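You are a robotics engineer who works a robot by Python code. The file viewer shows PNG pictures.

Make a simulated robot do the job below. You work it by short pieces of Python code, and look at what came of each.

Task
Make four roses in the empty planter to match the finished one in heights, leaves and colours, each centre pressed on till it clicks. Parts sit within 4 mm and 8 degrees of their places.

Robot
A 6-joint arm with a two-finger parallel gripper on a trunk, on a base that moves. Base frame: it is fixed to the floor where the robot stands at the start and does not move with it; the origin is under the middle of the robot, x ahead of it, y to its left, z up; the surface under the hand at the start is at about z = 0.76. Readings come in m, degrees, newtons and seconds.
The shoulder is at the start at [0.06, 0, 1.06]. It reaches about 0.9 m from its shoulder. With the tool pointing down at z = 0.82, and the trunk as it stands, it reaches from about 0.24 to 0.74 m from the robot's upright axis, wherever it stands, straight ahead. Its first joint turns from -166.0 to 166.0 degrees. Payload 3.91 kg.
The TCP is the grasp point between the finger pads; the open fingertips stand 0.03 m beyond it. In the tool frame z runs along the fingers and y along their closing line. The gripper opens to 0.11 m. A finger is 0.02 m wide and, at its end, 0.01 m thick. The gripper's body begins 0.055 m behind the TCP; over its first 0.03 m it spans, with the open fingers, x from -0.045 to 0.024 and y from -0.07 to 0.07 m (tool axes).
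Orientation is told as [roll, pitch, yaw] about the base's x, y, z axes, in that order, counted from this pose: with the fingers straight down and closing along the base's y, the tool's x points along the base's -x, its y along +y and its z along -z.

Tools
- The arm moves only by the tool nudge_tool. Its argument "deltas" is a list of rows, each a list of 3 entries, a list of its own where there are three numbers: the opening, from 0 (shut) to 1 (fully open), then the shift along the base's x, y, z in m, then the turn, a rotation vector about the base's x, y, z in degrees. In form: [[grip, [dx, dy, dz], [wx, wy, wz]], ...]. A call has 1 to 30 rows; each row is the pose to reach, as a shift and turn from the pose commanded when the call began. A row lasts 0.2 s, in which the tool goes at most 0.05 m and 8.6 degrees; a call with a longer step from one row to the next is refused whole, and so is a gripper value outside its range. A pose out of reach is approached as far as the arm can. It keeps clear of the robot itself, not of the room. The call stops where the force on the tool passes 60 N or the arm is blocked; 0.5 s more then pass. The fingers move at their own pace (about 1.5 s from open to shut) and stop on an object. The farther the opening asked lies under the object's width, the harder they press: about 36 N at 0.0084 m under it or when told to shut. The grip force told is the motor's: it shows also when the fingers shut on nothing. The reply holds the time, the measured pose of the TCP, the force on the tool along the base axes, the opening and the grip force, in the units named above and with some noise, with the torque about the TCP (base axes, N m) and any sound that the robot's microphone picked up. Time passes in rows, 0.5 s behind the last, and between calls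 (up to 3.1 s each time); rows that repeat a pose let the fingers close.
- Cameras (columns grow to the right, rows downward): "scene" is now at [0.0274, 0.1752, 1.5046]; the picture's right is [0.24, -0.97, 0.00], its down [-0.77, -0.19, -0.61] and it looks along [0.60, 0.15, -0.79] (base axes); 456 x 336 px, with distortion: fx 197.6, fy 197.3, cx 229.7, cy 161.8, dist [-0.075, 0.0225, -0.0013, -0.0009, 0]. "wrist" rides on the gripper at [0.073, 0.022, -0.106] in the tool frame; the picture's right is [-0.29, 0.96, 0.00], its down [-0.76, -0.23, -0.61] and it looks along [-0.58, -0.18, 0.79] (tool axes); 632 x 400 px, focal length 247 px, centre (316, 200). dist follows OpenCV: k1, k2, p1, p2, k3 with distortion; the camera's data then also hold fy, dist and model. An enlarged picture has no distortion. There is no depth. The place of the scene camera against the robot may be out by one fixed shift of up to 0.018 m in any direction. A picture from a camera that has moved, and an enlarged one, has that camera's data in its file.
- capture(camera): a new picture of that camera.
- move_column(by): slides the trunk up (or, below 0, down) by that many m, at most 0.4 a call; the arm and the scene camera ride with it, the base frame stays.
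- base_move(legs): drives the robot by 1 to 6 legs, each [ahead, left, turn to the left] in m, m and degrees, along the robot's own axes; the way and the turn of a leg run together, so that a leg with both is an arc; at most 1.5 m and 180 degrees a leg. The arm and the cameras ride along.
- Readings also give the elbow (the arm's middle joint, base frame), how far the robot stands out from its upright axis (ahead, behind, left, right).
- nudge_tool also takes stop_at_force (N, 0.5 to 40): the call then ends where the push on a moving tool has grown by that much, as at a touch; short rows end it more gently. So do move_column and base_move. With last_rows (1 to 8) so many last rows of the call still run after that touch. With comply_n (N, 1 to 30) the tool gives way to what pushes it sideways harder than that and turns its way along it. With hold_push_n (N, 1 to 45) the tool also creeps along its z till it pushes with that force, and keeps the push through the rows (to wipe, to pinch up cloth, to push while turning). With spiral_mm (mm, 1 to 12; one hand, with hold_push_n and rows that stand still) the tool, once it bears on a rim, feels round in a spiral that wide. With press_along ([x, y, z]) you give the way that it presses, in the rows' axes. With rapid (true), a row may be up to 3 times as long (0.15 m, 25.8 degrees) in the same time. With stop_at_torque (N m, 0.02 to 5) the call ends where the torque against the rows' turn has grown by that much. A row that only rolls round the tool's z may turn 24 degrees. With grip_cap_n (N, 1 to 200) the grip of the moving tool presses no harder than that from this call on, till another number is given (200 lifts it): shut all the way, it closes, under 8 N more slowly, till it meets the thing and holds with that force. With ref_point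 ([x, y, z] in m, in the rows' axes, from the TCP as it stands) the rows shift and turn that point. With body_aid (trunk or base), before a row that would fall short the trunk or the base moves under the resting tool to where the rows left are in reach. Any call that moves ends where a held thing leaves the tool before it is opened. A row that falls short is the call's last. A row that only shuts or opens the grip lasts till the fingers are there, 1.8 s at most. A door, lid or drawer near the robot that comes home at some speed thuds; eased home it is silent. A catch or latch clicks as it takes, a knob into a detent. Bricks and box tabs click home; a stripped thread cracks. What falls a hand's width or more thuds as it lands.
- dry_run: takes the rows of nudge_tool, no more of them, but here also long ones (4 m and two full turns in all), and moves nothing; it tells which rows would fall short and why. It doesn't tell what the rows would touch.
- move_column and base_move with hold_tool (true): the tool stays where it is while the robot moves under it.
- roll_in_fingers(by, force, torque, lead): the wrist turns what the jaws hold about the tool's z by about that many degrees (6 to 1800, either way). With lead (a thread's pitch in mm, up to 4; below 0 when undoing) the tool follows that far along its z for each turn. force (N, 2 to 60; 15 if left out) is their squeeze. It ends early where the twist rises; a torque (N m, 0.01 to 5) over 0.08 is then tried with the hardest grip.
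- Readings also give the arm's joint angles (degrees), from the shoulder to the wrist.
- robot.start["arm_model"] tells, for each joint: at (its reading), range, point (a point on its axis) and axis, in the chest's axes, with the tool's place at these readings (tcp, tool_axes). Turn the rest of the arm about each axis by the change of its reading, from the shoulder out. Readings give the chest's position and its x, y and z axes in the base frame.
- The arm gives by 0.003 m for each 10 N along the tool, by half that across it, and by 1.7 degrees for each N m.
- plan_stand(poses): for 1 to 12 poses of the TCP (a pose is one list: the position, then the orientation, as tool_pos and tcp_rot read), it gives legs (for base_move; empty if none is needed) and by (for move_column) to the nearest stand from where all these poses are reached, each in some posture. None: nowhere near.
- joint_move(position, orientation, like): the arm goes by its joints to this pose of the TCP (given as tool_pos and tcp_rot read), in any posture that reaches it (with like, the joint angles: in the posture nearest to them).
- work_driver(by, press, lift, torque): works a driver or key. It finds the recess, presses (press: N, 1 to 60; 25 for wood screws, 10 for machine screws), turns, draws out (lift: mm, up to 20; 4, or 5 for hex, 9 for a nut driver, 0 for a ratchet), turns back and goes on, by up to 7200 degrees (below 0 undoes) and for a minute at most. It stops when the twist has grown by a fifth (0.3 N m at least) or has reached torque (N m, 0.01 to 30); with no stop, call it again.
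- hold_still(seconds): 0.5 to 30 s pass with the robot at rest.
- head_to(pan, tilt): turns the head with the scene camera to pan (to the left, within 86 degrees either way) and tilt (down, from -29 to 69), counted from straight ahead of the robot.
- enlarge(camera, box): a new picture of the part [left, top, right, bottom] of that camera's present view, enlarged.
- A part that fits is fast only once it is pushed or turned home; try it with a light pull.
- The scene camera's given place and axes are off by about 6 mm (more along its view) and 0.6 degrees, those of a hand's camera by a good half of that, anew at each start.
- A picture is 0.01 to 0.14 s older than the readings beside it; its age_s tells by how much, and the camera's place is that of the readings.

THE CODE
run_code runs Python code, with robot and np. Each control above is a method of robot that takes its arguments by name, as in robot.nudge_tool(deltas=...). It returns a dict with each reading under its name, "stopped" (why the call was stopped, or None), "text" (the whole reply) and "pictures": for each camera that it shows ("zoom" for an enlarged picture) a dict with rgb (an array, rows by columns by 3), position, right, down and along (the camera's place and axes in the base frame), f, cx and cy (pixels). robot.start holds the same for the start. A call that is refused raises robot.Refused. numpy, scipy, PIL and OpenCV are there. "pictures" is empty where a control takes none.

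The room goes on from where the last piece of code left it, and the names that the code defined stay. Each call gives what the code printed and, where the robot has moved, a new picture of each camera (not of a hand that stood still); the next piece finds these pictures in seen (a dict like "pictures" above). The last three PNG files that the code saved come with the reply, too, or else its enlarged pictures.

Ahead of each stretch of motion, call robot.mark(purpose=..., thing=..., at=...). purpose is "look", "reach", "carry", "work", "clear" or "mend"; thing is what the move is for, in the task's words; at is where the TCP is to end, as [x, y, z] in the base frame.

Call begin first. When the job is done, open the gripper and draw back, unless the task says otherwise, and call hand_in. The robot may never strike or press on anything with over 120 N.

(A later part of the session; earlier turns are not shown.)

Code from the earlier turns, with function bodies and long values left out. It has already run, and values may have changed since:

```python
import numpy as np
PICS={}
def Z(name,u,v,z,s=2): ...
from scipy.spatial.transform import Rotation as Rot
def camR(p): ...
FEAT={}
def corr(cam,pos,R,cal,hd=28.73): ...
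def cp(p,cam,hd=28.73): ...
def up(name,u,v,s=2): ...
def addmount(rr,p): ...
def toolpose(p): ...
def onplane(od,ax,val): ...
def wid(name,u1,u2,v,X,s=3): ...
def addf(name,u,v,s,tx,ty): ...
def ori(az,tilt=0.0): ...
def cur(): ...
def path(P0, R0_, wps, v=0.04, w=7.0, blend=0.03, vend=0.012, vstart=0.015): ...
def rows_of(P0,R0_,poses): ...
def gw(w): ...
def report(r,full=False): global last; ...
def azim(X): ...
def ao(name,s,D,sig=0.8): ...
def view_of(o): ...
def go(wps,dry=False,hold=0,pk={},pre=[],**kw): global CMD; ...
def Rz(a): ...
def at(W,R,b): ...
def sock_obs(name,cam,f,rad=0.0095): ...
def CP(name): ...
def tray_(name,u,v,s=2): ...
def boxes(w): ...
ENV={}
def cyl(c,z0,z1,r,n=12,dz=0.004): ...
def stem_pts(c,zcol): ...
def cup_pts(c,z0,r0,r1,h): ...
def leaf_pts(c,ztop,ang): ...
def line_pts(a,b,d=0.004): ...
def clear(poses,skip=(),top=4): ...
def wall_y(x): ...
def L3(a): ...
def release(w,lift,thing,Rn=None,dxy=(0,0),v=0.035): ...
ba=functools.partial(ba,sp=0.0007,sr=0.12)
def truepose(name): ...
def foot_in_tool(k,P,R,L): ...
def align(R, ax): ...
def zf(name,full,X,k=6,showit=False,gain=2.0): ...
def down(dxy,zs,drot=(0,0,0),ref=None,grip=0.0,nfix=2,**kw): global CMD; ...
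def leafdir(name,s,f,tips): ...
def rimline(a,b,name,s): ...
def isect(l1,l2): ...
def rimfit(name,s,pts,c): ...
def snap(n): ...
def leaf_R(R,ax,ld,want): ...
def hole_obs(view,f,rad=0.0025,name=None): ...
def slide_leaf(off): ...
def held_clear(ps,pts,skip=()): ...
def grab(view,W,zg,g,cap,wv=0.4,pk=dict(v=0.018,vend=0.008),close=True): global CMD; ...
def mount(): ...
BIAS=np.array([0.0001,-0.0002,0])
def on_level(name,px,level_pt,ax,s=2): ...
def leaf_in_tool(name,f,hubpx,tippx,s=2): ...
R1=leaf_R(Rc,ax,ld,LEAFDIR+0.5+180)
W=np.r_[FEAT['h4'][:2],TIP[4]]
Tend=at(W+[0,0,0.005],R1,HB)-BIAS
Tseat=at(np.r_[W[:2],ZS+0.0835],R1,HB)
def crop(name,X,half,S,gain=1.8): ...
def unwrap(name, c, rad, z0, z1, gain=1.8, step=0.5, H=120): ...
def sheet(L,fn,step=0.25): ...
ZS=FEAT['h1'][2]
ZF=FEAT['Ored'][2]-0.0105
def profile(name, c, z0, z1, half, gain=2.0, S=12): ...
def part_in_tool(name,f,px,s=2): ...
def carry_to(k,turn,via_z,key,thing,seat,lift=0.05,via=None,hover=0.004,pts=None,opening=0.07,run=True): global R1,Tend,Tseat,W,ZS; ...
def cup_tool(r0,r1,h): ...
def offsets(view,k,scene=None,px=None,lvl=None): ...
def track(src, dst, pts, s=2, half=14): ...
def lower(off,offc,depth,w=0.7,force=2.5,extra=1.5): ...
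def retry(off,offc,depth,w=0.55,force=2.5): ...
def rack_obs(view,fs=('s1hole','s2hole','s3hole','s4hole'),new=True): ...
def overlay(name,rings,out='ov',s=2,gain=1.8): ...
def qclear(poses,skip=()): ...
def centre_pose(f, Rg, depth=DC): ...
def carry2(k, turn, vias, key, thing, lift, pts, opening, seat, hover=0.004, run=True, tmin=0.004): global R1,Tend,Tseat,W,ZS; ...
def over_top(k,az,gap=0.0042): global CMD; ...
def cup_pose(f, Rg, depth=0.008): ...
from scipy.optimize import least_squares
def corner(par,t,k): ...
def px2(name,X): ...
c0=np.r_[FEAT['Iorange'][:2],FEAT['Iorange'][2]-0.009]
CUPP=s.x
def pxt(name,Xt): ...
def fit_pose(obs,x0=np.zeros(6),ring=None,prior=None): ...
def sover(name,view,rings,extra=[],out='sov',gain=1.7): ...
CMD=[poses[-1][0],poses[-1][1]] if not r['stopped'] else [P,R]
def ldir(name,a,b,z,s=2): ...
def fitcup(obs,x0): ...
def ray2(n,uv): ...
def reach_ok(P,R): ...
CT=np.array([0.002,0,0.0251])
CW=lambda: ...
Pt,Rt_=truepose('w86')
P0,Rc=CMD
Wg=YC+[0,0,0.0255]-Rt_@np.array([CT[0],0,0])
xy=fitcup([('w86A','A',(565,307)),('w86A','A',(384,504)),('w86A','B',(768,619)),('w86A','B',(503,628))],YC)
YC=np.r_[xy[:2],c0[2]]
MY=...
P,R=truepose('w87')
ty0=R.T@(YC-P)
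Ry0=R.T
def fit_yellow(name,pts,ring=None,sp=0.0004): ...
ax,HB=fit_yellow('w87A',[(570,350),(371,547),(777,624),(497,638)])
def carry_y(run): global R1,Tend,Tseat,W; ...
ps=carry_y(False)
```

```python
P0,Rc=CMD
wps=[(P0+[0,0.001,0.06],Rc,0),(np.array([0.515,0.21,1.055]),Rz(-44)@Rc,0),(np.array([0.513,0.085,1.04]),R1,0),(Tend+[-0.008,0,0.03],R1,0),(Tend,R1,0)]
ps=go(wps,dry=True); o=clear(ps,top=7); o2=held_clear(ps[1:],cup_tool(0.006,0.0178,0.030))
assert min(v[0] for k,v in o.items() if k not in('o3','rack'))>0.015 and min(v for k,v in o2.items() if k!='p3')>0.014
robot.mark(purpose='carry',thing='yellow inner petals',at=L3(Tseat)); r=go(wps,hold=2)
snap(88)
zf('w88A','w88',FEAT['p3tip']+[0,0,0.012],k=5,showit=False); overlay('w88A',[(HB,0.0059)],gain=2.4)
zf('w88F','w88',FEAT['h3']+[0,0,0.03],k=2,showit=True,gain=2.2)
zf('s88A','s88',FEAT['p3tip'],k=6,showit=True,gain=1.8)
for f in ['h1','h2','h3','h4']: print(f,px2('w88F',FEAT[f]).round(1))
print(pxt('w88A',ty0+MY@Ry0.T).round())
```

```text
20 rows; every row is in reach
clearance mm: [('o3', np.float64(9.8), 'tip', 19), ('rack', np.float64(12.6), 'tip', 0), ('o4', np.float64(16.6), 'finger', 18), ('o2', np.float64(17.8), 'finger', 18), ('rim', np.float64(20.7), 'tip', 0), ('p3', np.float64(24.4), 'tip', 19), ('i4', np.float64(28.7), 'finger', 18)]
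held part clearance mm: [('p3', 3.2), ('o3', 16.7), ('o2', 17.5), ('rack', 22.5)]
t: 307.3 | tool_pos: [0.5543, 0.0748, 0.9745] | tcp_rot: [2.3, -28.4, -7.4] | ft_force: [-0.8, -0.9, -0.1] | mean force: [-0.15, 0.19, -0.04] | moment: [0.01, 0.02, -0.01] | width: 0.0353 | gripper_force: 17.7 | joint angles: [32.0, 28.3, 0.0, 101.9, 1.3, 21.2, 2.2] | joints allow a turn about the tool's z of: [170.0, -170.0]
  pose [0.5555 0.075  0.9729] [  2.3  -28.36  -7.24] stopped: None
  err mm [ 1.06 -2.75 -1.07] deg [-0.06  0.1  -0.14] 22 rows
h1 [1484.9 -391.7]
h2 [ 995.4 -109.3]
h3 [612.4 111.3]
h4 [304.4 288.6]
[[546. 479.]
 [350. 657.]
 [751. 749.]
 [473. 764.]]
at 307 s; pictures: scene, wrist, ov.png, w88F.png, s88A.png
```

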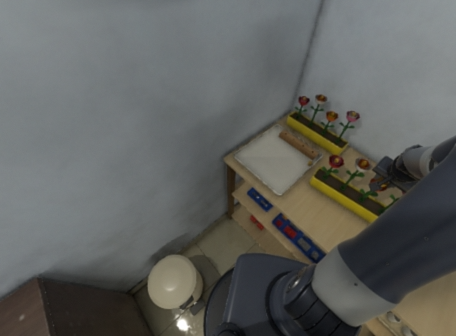

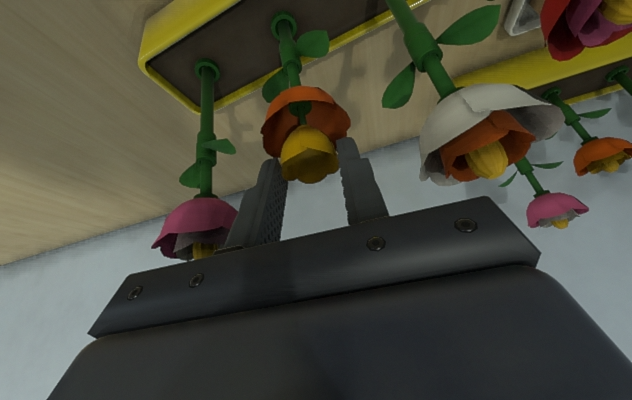

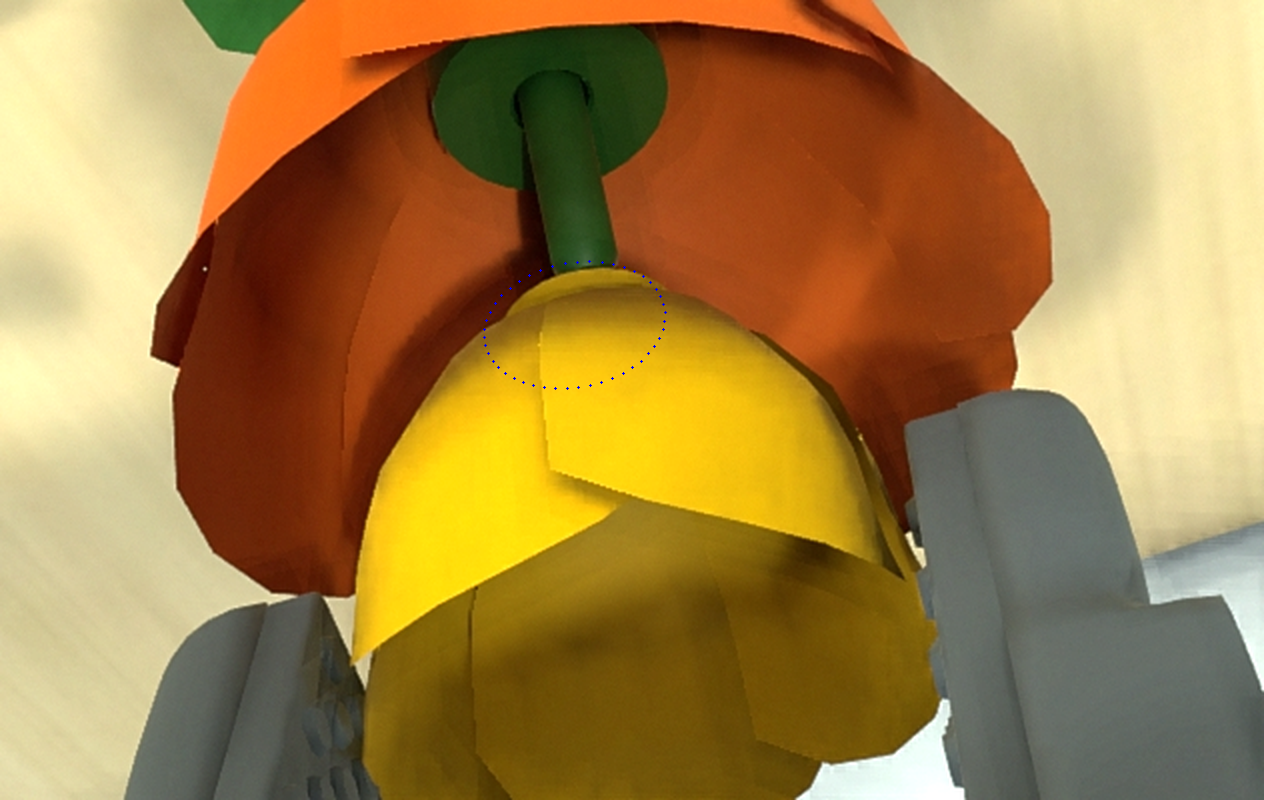

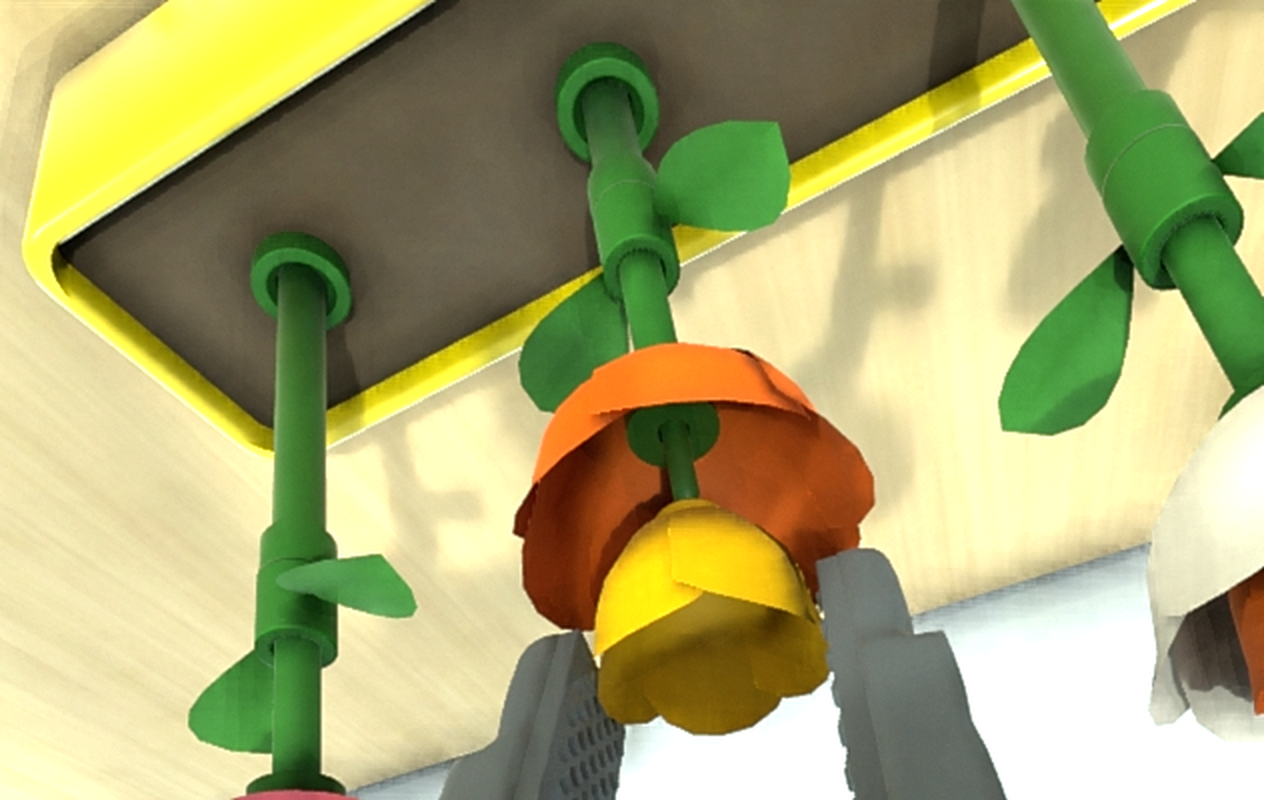

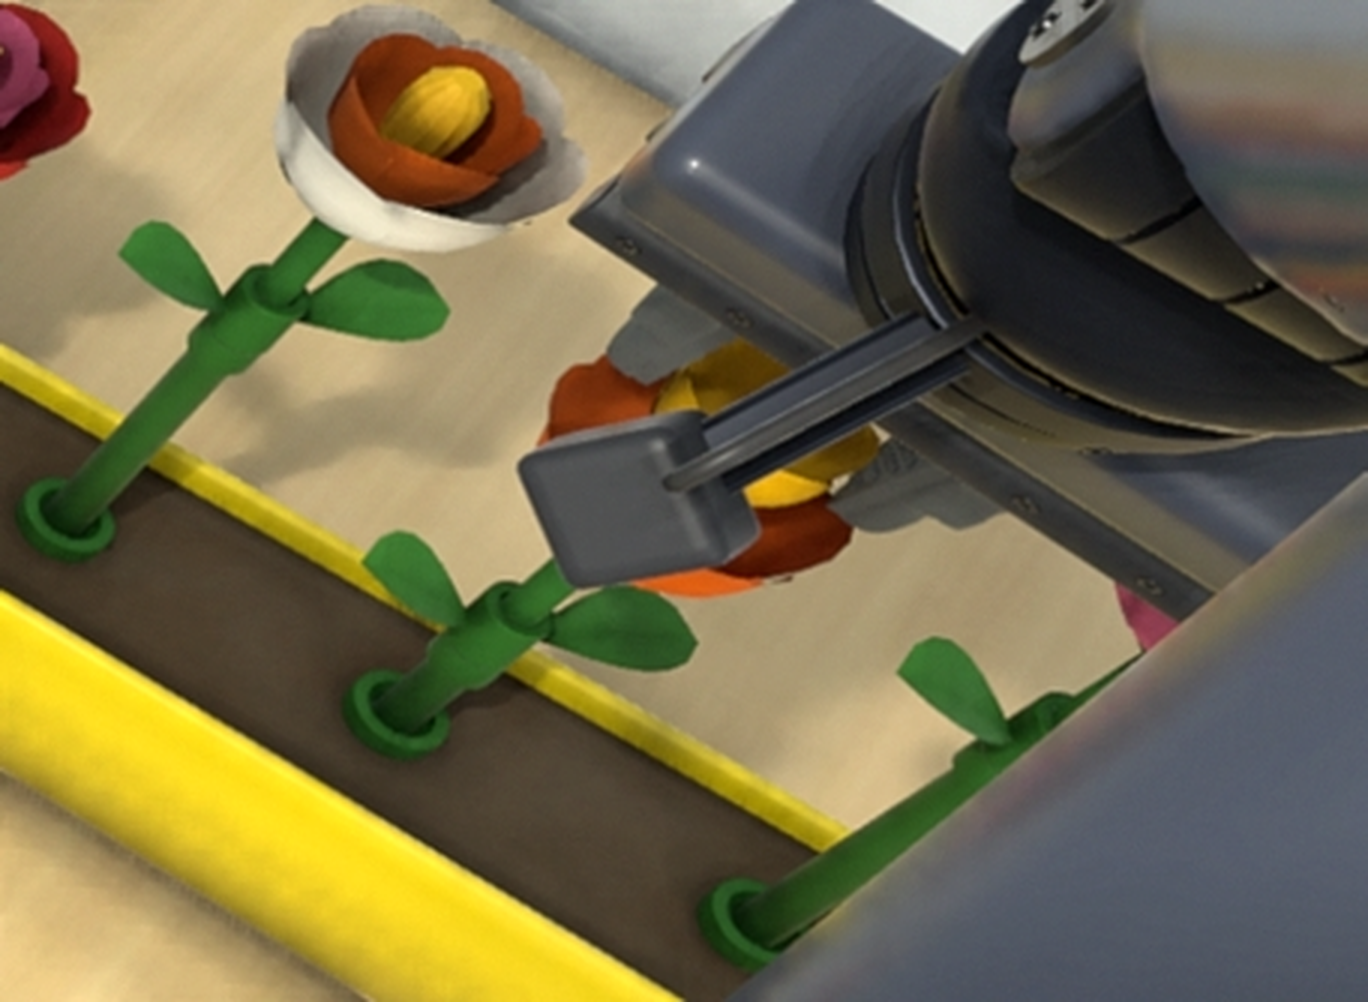

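```python
zf('w88G','w88',(FEAT['m4']+FEAT['m3'])/2,k=4,showit=True,gain=2.8)
zf('w88H','w88',FEAT['h3'],k=6,showit=True,gain=2.4)
zf('w88B','w88',FEAT['p3tip']+[0,0,0.018],k=6,showit=True,gain=2.0)
print(px2('w88G',FEAT['m4']),px2('w88G',FEAT['m3']),px2('w88H',FEAT['h3']))
```

```text
[395.4206 476.0715] [887.1241 325.121 ] [632.0117 331.0971]
at 307 s; pictures: w88G.png, w88H.png, w88B.png
```

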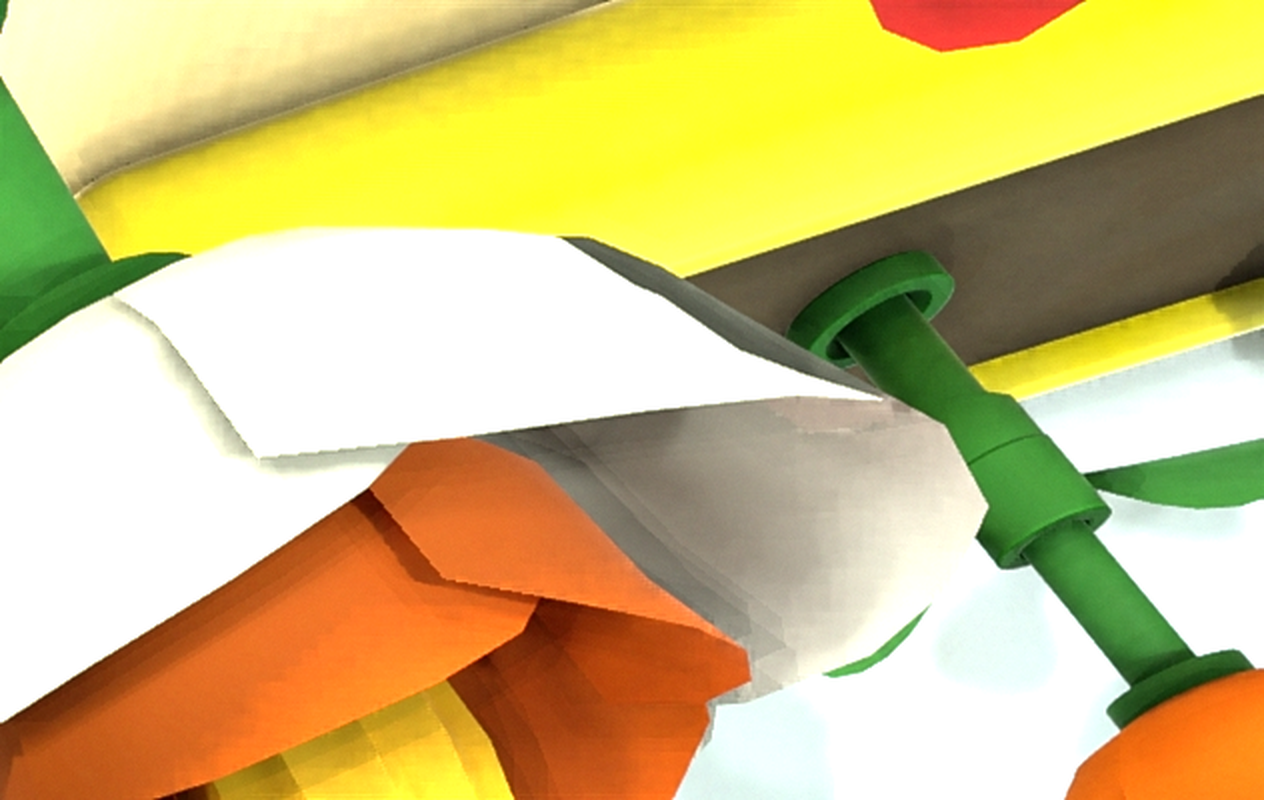

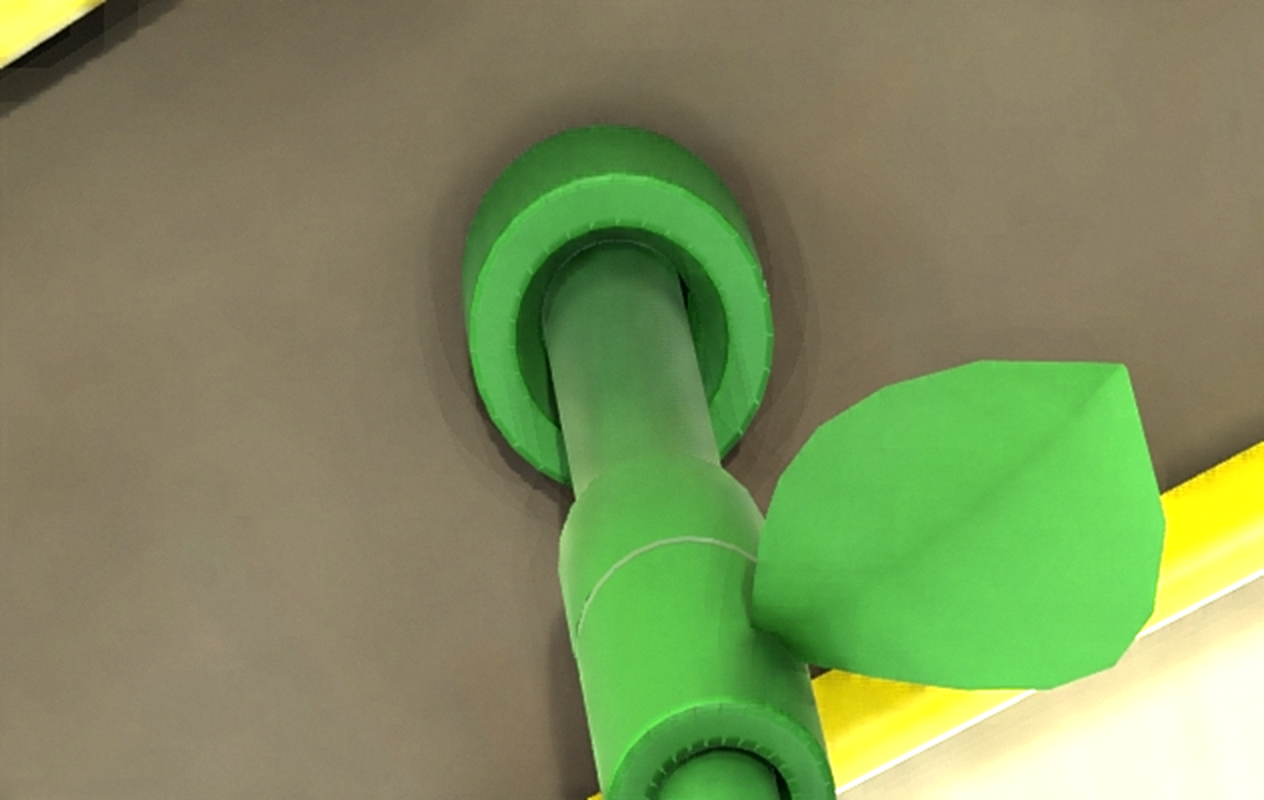

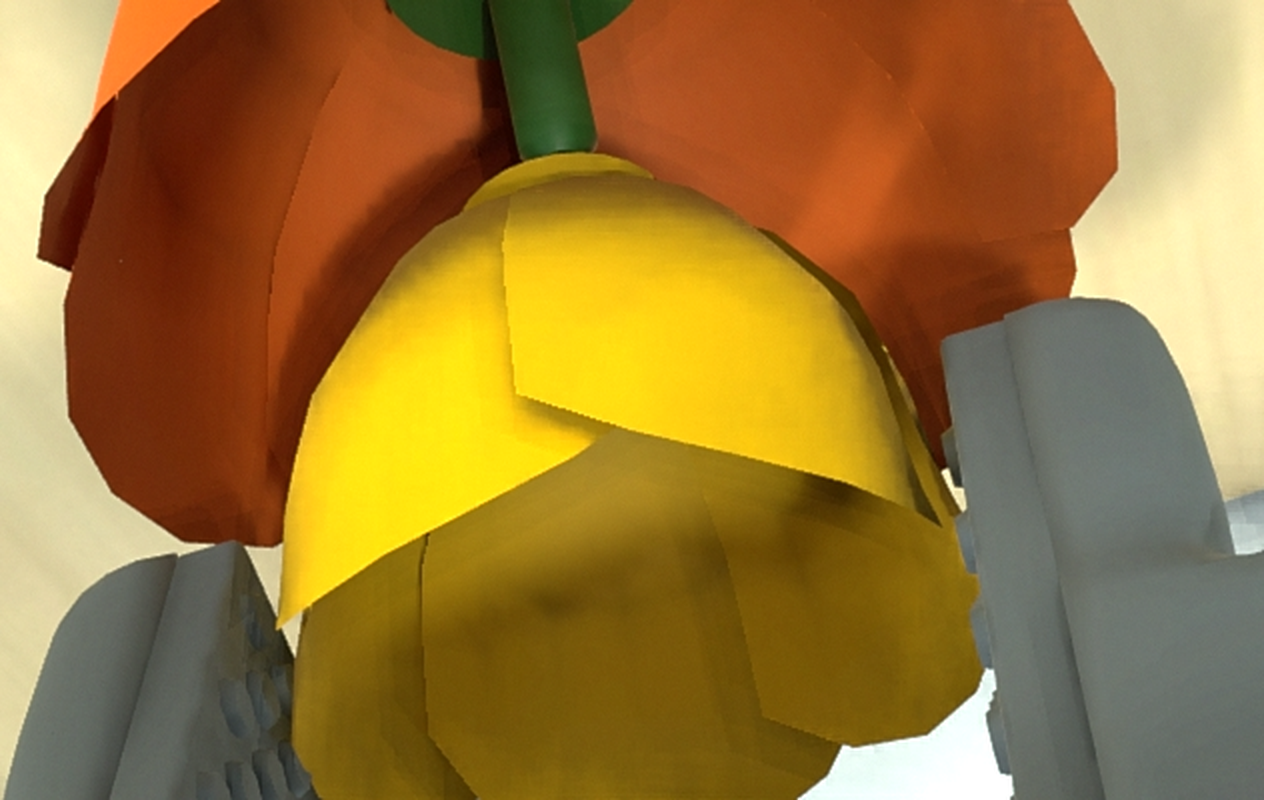

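```python
ao('w88H',2,{'h3':(621,333)},1.2); ao('w88G',2,{'m3':(878,322)},1.2); ao('w88F',2,{'h4':(302,289)},0.6); ba(verbose=False)
ptsB=[(517,394),(277,631),(763,717),(428,733)]; ringB=[(580,152),(530,160),(480,190),(465,209),(640,167),(653,177)]
res=[]
res.append(fit_yellow('w88B',ptsB,ringB))
MY0=MY.copy()
MY=np.array([min((Rz(xy[2])@corner(CUPP,t,k) for k in range(5)),key=lambda q:np.linalg.norm(q-m)) for t,m in zip('AABB',MY0)]); print((MY-MY0)*1e3)
res.append(fit_yellow('w88B',ptsB,ringB))
Pt,Rt_=truepose('w88')
for a_,h_ in res: print('axis',Rt_@a_,'HB',h_*1e3,'world',Pt+Rt_@h_, ((Pt+Rt_@h_)[2]-ZS)*1e3)
ax=np.mean([q[0] for q in res],0); HB=np.mean([q[1] for q in res],0); hub=HB+ax*0.009
off,offc=offsets('w88',3)
for z in (0.088,0.089): print('tip at hub level',Z('w88A',554,101,ZS+z,2))
print([FEAT[f] for f in('h3','p3sh','p3tip')])
overlay('w88B',[(HB,0.0059),(HB,0.0026)],gain=2.0)
```

```text
turn [-0.2 -0.4 -0.6] shift [-0.5   0.09  1.04] res [ -3.2   6.1   6.8 -14.9   0.4   6.7   3.6  10.3  -1.3   0.5   3.6   1.3   2.5   4.    3.7   0.5   0.7]
[[-0.2278 -0.0596  0.    ]
 [ 0.4219  0.2956  0.    ]
 [-0.0817  0.0257  0.    ]
 [-0.0079 -0.2223  0.    ]]
turn [-0.5 -0.4 -0.6] shift [-0.57  0.13  1.23] res [-2.8  3.7  6.7 -9.9  1.3  5.9  0.1  8.1 -1.6  0.2  4.3  1.3  2.3  3.4  2.8  0.3  0.2]
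axis [-0.0123 -0.0323  0.9994] HB [13.5513 -0.2186 48.494 ] world [0.5667 0.0758 0.9242] 107.43750653786954
axis [-0.0122 -0.0372  0.9992] HB [13.4743 -0.1797 48.685 ] world [0.5668 0.0759 0.924 ] 107.30762192737176
true-cmd [ 0.97 -2.26 -0.72] offset seen [ 2.46 -1.61  1.94] commanded [1.64 0.46 2.67]
tip at hub level [0.566  0.0769 0.9047]
tip at hub level [0.5651 0.0771 0.9057]
[array([0.564 , 0.0776, 0.817 ]), array([0.5644, 0.0774, 0.8959]), array([0.5644, 0.0775, 0.9202])]
at 307 s; pictures: ov.png
```

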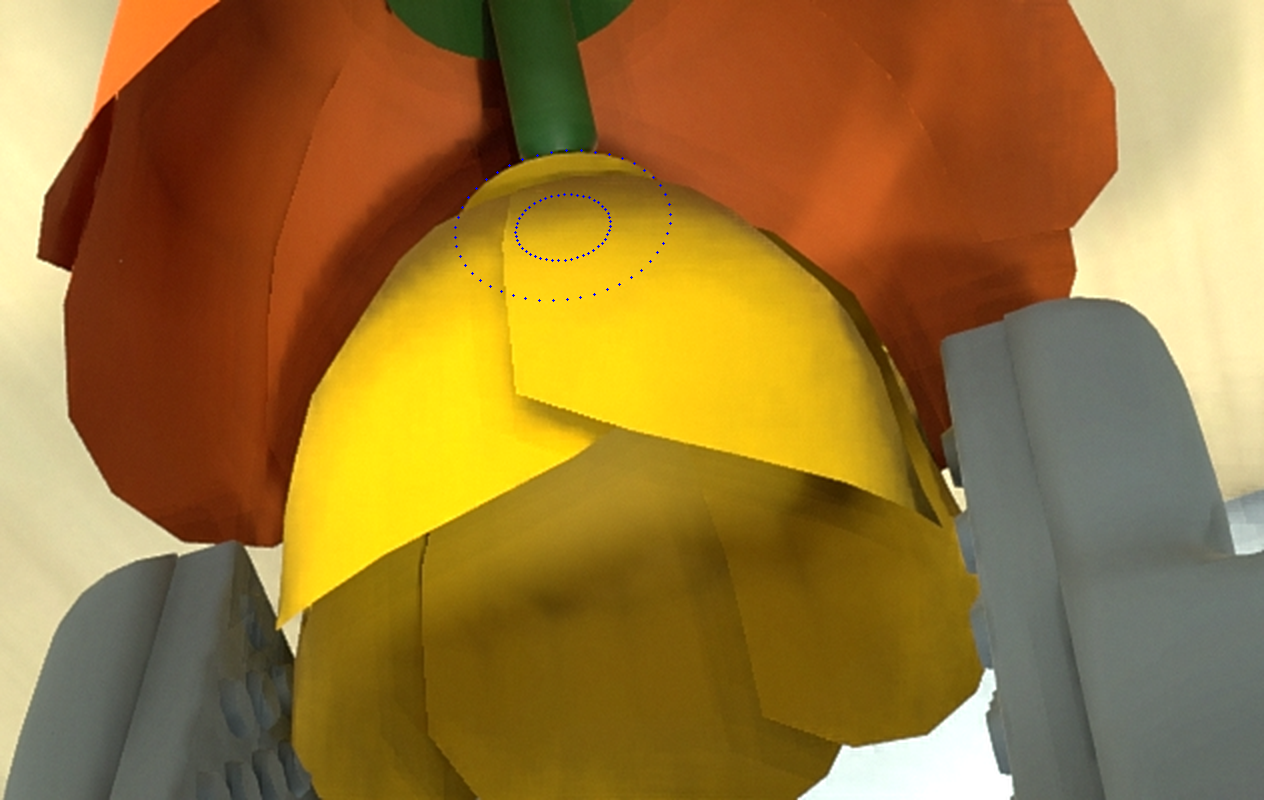

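```python
FEAT['o3hub']=np.r_[FEAT['p3tip'][:2],ZS+0.0888]; FEAT['p3top']=np.r_[FEAT['p3tip'][:2],ZS+0.1048]
for n,a,b,sg in (('w64F',(1086,481),(1131,517),1.0),('w66F',(1039,447),(1079,481),1.0),('w69F',(1086,654),(1131,713),1.0),('w75F',(257,318),(239,347),0.7),('w82F',(261,403),(239,429),0.7),('w79F',(247,195),(233,231),0.7)):
    ao(n,2,{'o3hub':a,'p3top':b},sg)
ba(verbose=False); ZS=FEAT['h3'][2]
print(FEAT['o3hub'],FEAT['p3top'],(FEAT['o3hub'][2]-ZS)*1e3,(FEAT['p3top'][2]-ZS)*1e3)
ao('w88A',2,{'o3hub':(552,101)},0.8); ba(verbose=False)
print(FEAT['o3hub'],FEAT['p3top'],px2('w88A',FEAT['o3hub']),px2('w88H',FEAT['h3']),px2('w88F',FEAT['h4']))
P,R=truepose('w87'); ty0=R.T@(YC-P); up0=R.T@np.array([0,0,1.]); print(ty0*1e3)
HB=on_level('w88B',(563,227),ty0,up0); rimc=on_level('w88B',tuple(pxt('w88B',res[1][1]+res[1][0]*0.024)[0]),ty0+up0*0.024,up0)
ax=(rimc-HB)/np.linalg.norm(rimc-HB); hub=HB+ax*0.009
Pt,Rt_=truepose('w88'); print('HB',HB*1e3,'axis in world',Rt_@ax)
A=FEAT['p3top']; off=Pt+Rt_@HB-A; offc=CMD[0]+BIAS+CMD[1]@HB-A
print('true-cmd',(Pt-CMD[0])*1e3,'seen',off*1e3,'commanded',offc*1e3)
```

```text
[0.5645 0.0772 0.9065] [0.5644 0.0774 0.9222] 89.51023570236171 105.21770648094153
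[0.5645 0.0772 0.9064] [0.5644 0.0774 0.9222] [552.1982 101.1207] [621.1432 332.5706] [301.6902 289.043 ]
[14.0503 -0.303  47.4471]
HB [13.9925 -0.0181 47.4787] axis in world [-0.0186 -0.0333  0.9993]
true-cmd [ 0.9809 -2.2025 -0.6266] seen [ 1.4435 -1.254   2.7814] commanded [0.6211 0.7632 3.4208]
at 307 s; pictures: none, as the robot has not moved
```

```python
pairs=[((1.81,-0.04,0.77),'w54',(0.28,-0.58,-0.24)),((-0.16,2.10,0.66),'w56',(-0.65,1.12,1.87)),((0.65,0.82,-0.75),'w66',(-0.21,-0.82,-0.34)),((0.55,1.24,-1.96),'w68',(1.51,1.26,-2.12)),((-0.77,-0.14,0.18),'w74',(0.5,0.77,0.31)),((0.67,0.58,0.76),'w81',(0.48,0.5,1.04)),((1.34,0.99,-1.27),'w87',(0.47,1.3,0.39))]
Bf=[];Af=[]
for b,v,e in pairs:
    a=np.array(e)+(truepose(v)[0]-toolpose(PICS[v])[0])*1e3; print(v,b,a.round(2)); Bf.append(b); Af.append(a)
Bf.append((-0.79,-0.43,1.39)); Af.append((0.81,0.33,-0.02)); Bf=np.array(Bf); Af=np.array(Af)
m=(Bf.mean(0)+Af.mean(0))/2; print('mean',m,'slope',((Bf-m)*(Af-m)).sum()/((Bf-m)**2).sum(),'sd',(Af-m).std(0))
```

```text
w54 (1.81, -0.04, 0.77) [0.88 0.16 0.47]
w56 (-0.16, 2.1, 0.66) [-0.36  0.93  1.05]
w66 (0.65, 0.82, -0.75) [ 0.68 -0.02  0.01]
w68 (0.55, 1.24, -1.96) [ 1.03  1.36 -1.67]
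w74 (-0.77, -0.14, 0.18) [-0.    0.89  0.06]
w81 (0.67, 0.58, 0.76) [0.09 0.07 0.4 ]
w87 (1.34, 0.99, -1.27) [ 0.68  0.88 -0.7 ]
mean [ 0.4441  0.6072 -0.0382] slope 0.39907270066285233 sd [0.4665 0.4699 0.7712]
at 307 s; pictures: none, as the robot has not moved
```

```python
st=np.array([0.2,0.9,1.2,1.2,1.2,1.5,1.8,1.5,1.0]); print(st.sum())
r=down((-0.0012,0.0002),-np.cumsum(st)*1e-3,drot=(-1.4,0.7,0),ref=HB,stop_at_force=2.0)
P,R=cur(); print('bottom',((P+R@HB)[2]-ZS)*1e3)
snap(89)
zf('w89B','w89',FEAT['p3tip']+[0,0,0.004],k=6,showit=False); overlay('w89B',[(HB,0.0059),(HB,0.0026)],gain=2.2)
zf('s89A','s89',FEAT['p3tip'],k=6,showit=True,gain=1.8)
```

```text
10.5
t: 309.5 | tool_pos: [0.5543, 0.0797, 0.9623] | tcp_rot: [0.5, -28.1, -6.3] | ft_force: [1.5, 0.9, -0.9] | moment: [0.0, -0.03, -0.01] | width: 0.0353 | gripper_force: 17.4 | joint angles: [30.7, 29.7, 0.0, 102.4, -4.4, 19.7, 8.0] | joints allow a turn about the tool's z of: [160.0, -180.0]
  pose [0.5538 0.0787 0.9616] [  0.45 -28.22  -6.22] stopped: None
  err mm [ 0.01 -0.4  -2.  ] deg [-0.26 -0.27 -0.  ] 9 rows
bottom 96.1527217246102
at 310 s; pictures: scene, wrist, ov.png, s89A.png
```

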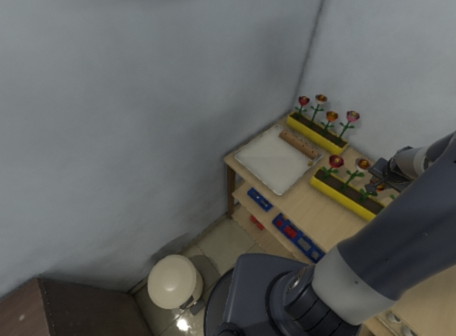

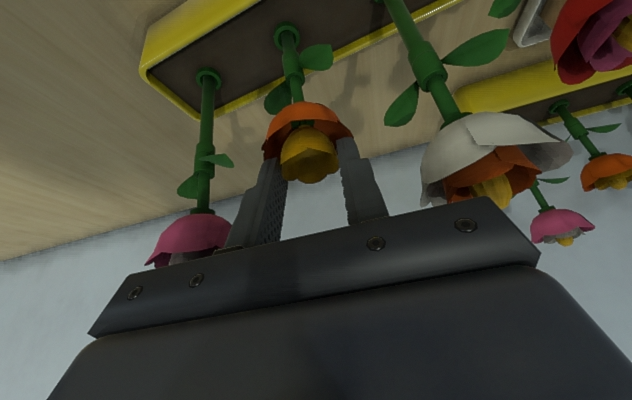

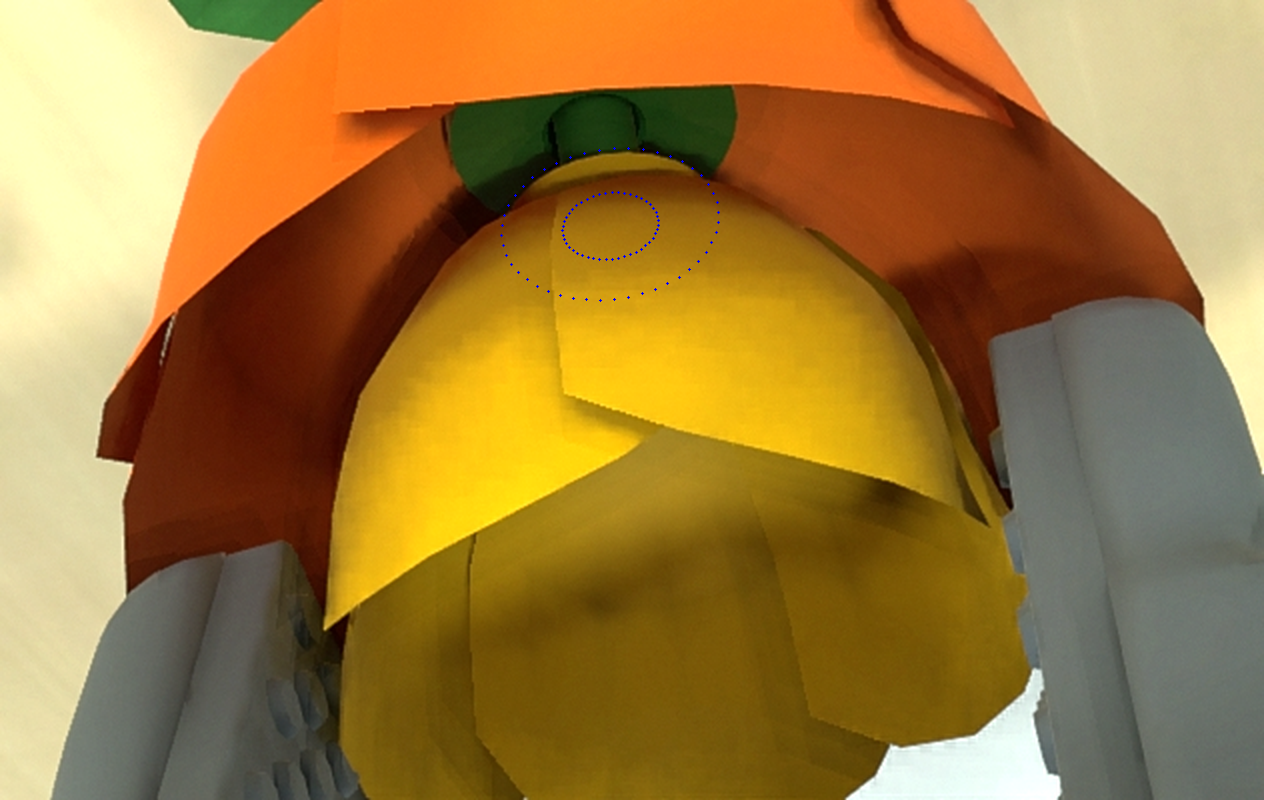

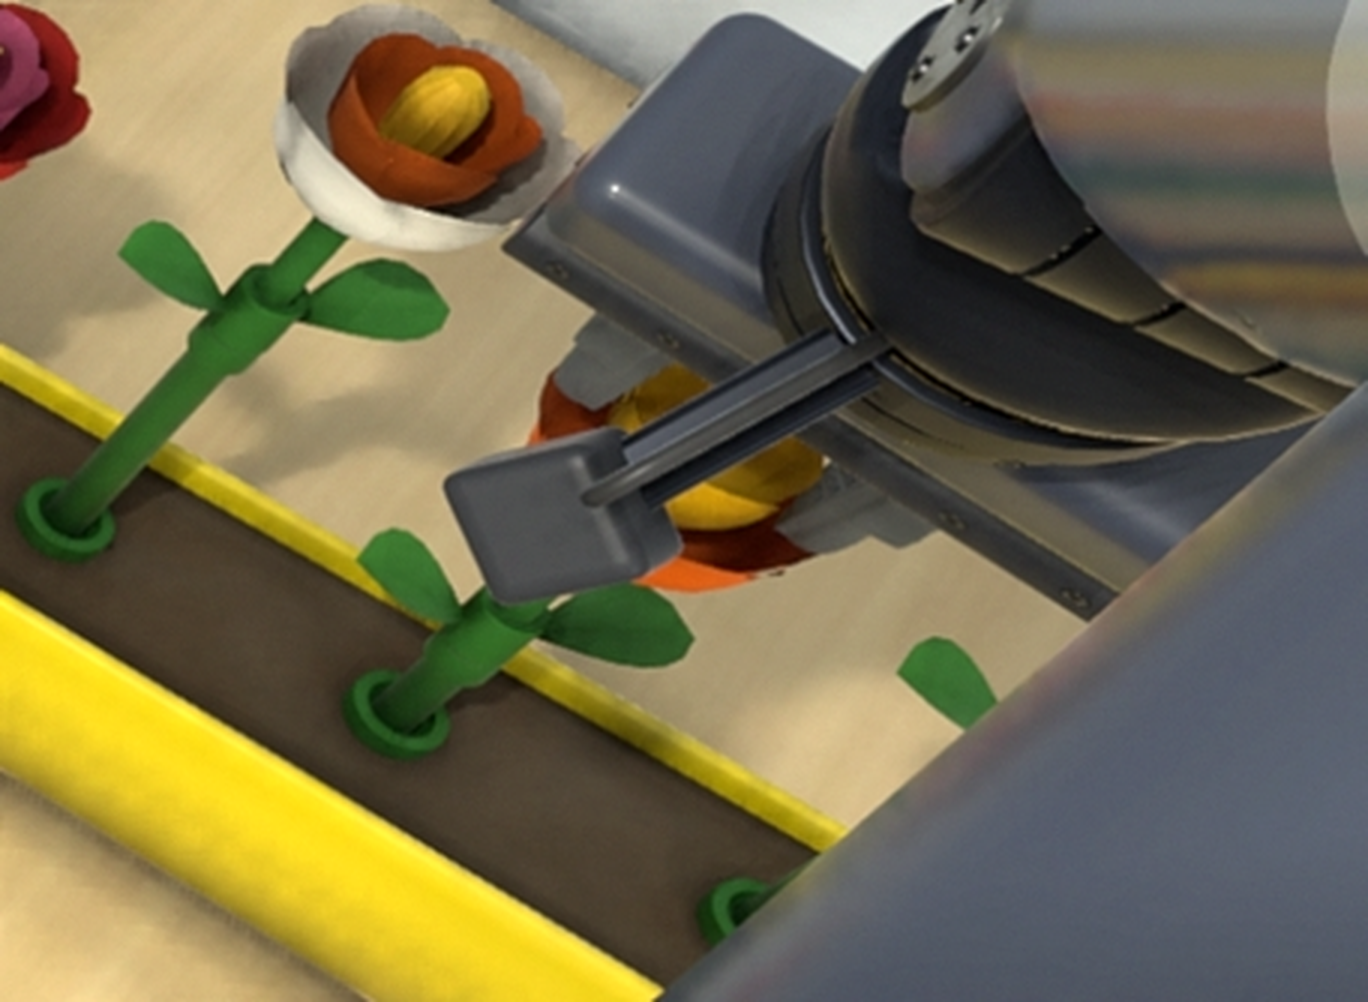

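```python
P0,Rc=CMD; g=gw(0.0405); Rn=ori(-3,12)
wps=[(P0+[0,-0.0005,0.02],Rc,g),(P0+[0.002,-0.0015,0.05],Rn,g)]
pk=dict(v=0.03,vstart=0.008,vend=0.03)
ENV['i3']=cup_pts(FEAT['h3'][:2],ZS+0.089,0.006,0.0175,0.030)
ps=go(wps,dry=True,pk=pk); o=clear(ps,skip=('i3','o3','p3'))
assert min(v[0] for v in o.values())>0.012
robot.mark(purpose='clear',thing='yellow inner petals',at=L3(wps[-1][0]))
r=go(wps,pre=[g],pk=pk)
snap(90)
zf('w90B','w90',FEAT['p3tip'],k=6,showit=True,gain=2.2)
zf('w90F','w90',FEAT['h3']+[0,0,0.03],k=2,showit=True,gain=2.2)
zf('s90A','s90',FEAT['p3tip'],k=6,showit=True,gain=1.8)
for f in ['h1','h2','h3','h4']: print(f,px2('w90F',FEAT[f]).round(1))
```

```text
5 rows; every row is in reach
clearance mm: [('o2', np.float64(14.1), 'finger', 0), ('o4', np.float64(15.2), 'finger', 1), ('i2', np.float64(26.0), 'finger', 0), ('l4', np.float64(26.2), 'tip', 0)]
t: 311.3 | tool_pos: [0.5559, 0.0776, 1.0129] | tcp_rot: [0.0, -11.9, -3.4] | ft_force: [-0.2, 0.2, -0.2] | moment: [0.0, 0.0, 0.0] | width: 0.0402 | gripper_force: 0.1 | joint angles: [31.5, 29.4, 0.0, 87.2, -0.2, 51.4, 0.7] | joints allow a turn about the tool's z of: [170.0, -170.0]
  pose [0.5558 0.078  1.0119] [  0.07 -11.92  -3.39] stopped: None
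  err mm [ 0.01  0.38 -1.71] deg [ 0.07  0.07 -0.38] 6 rows
h1 [1271.2  -42.5]
h2 [925.1 114.6]
h3 [628.4 249.1]
h4 [371.2 365.4]
at 311 s; pictures: scene, wrist, w90B.png, w90F.png, s90A.png
```

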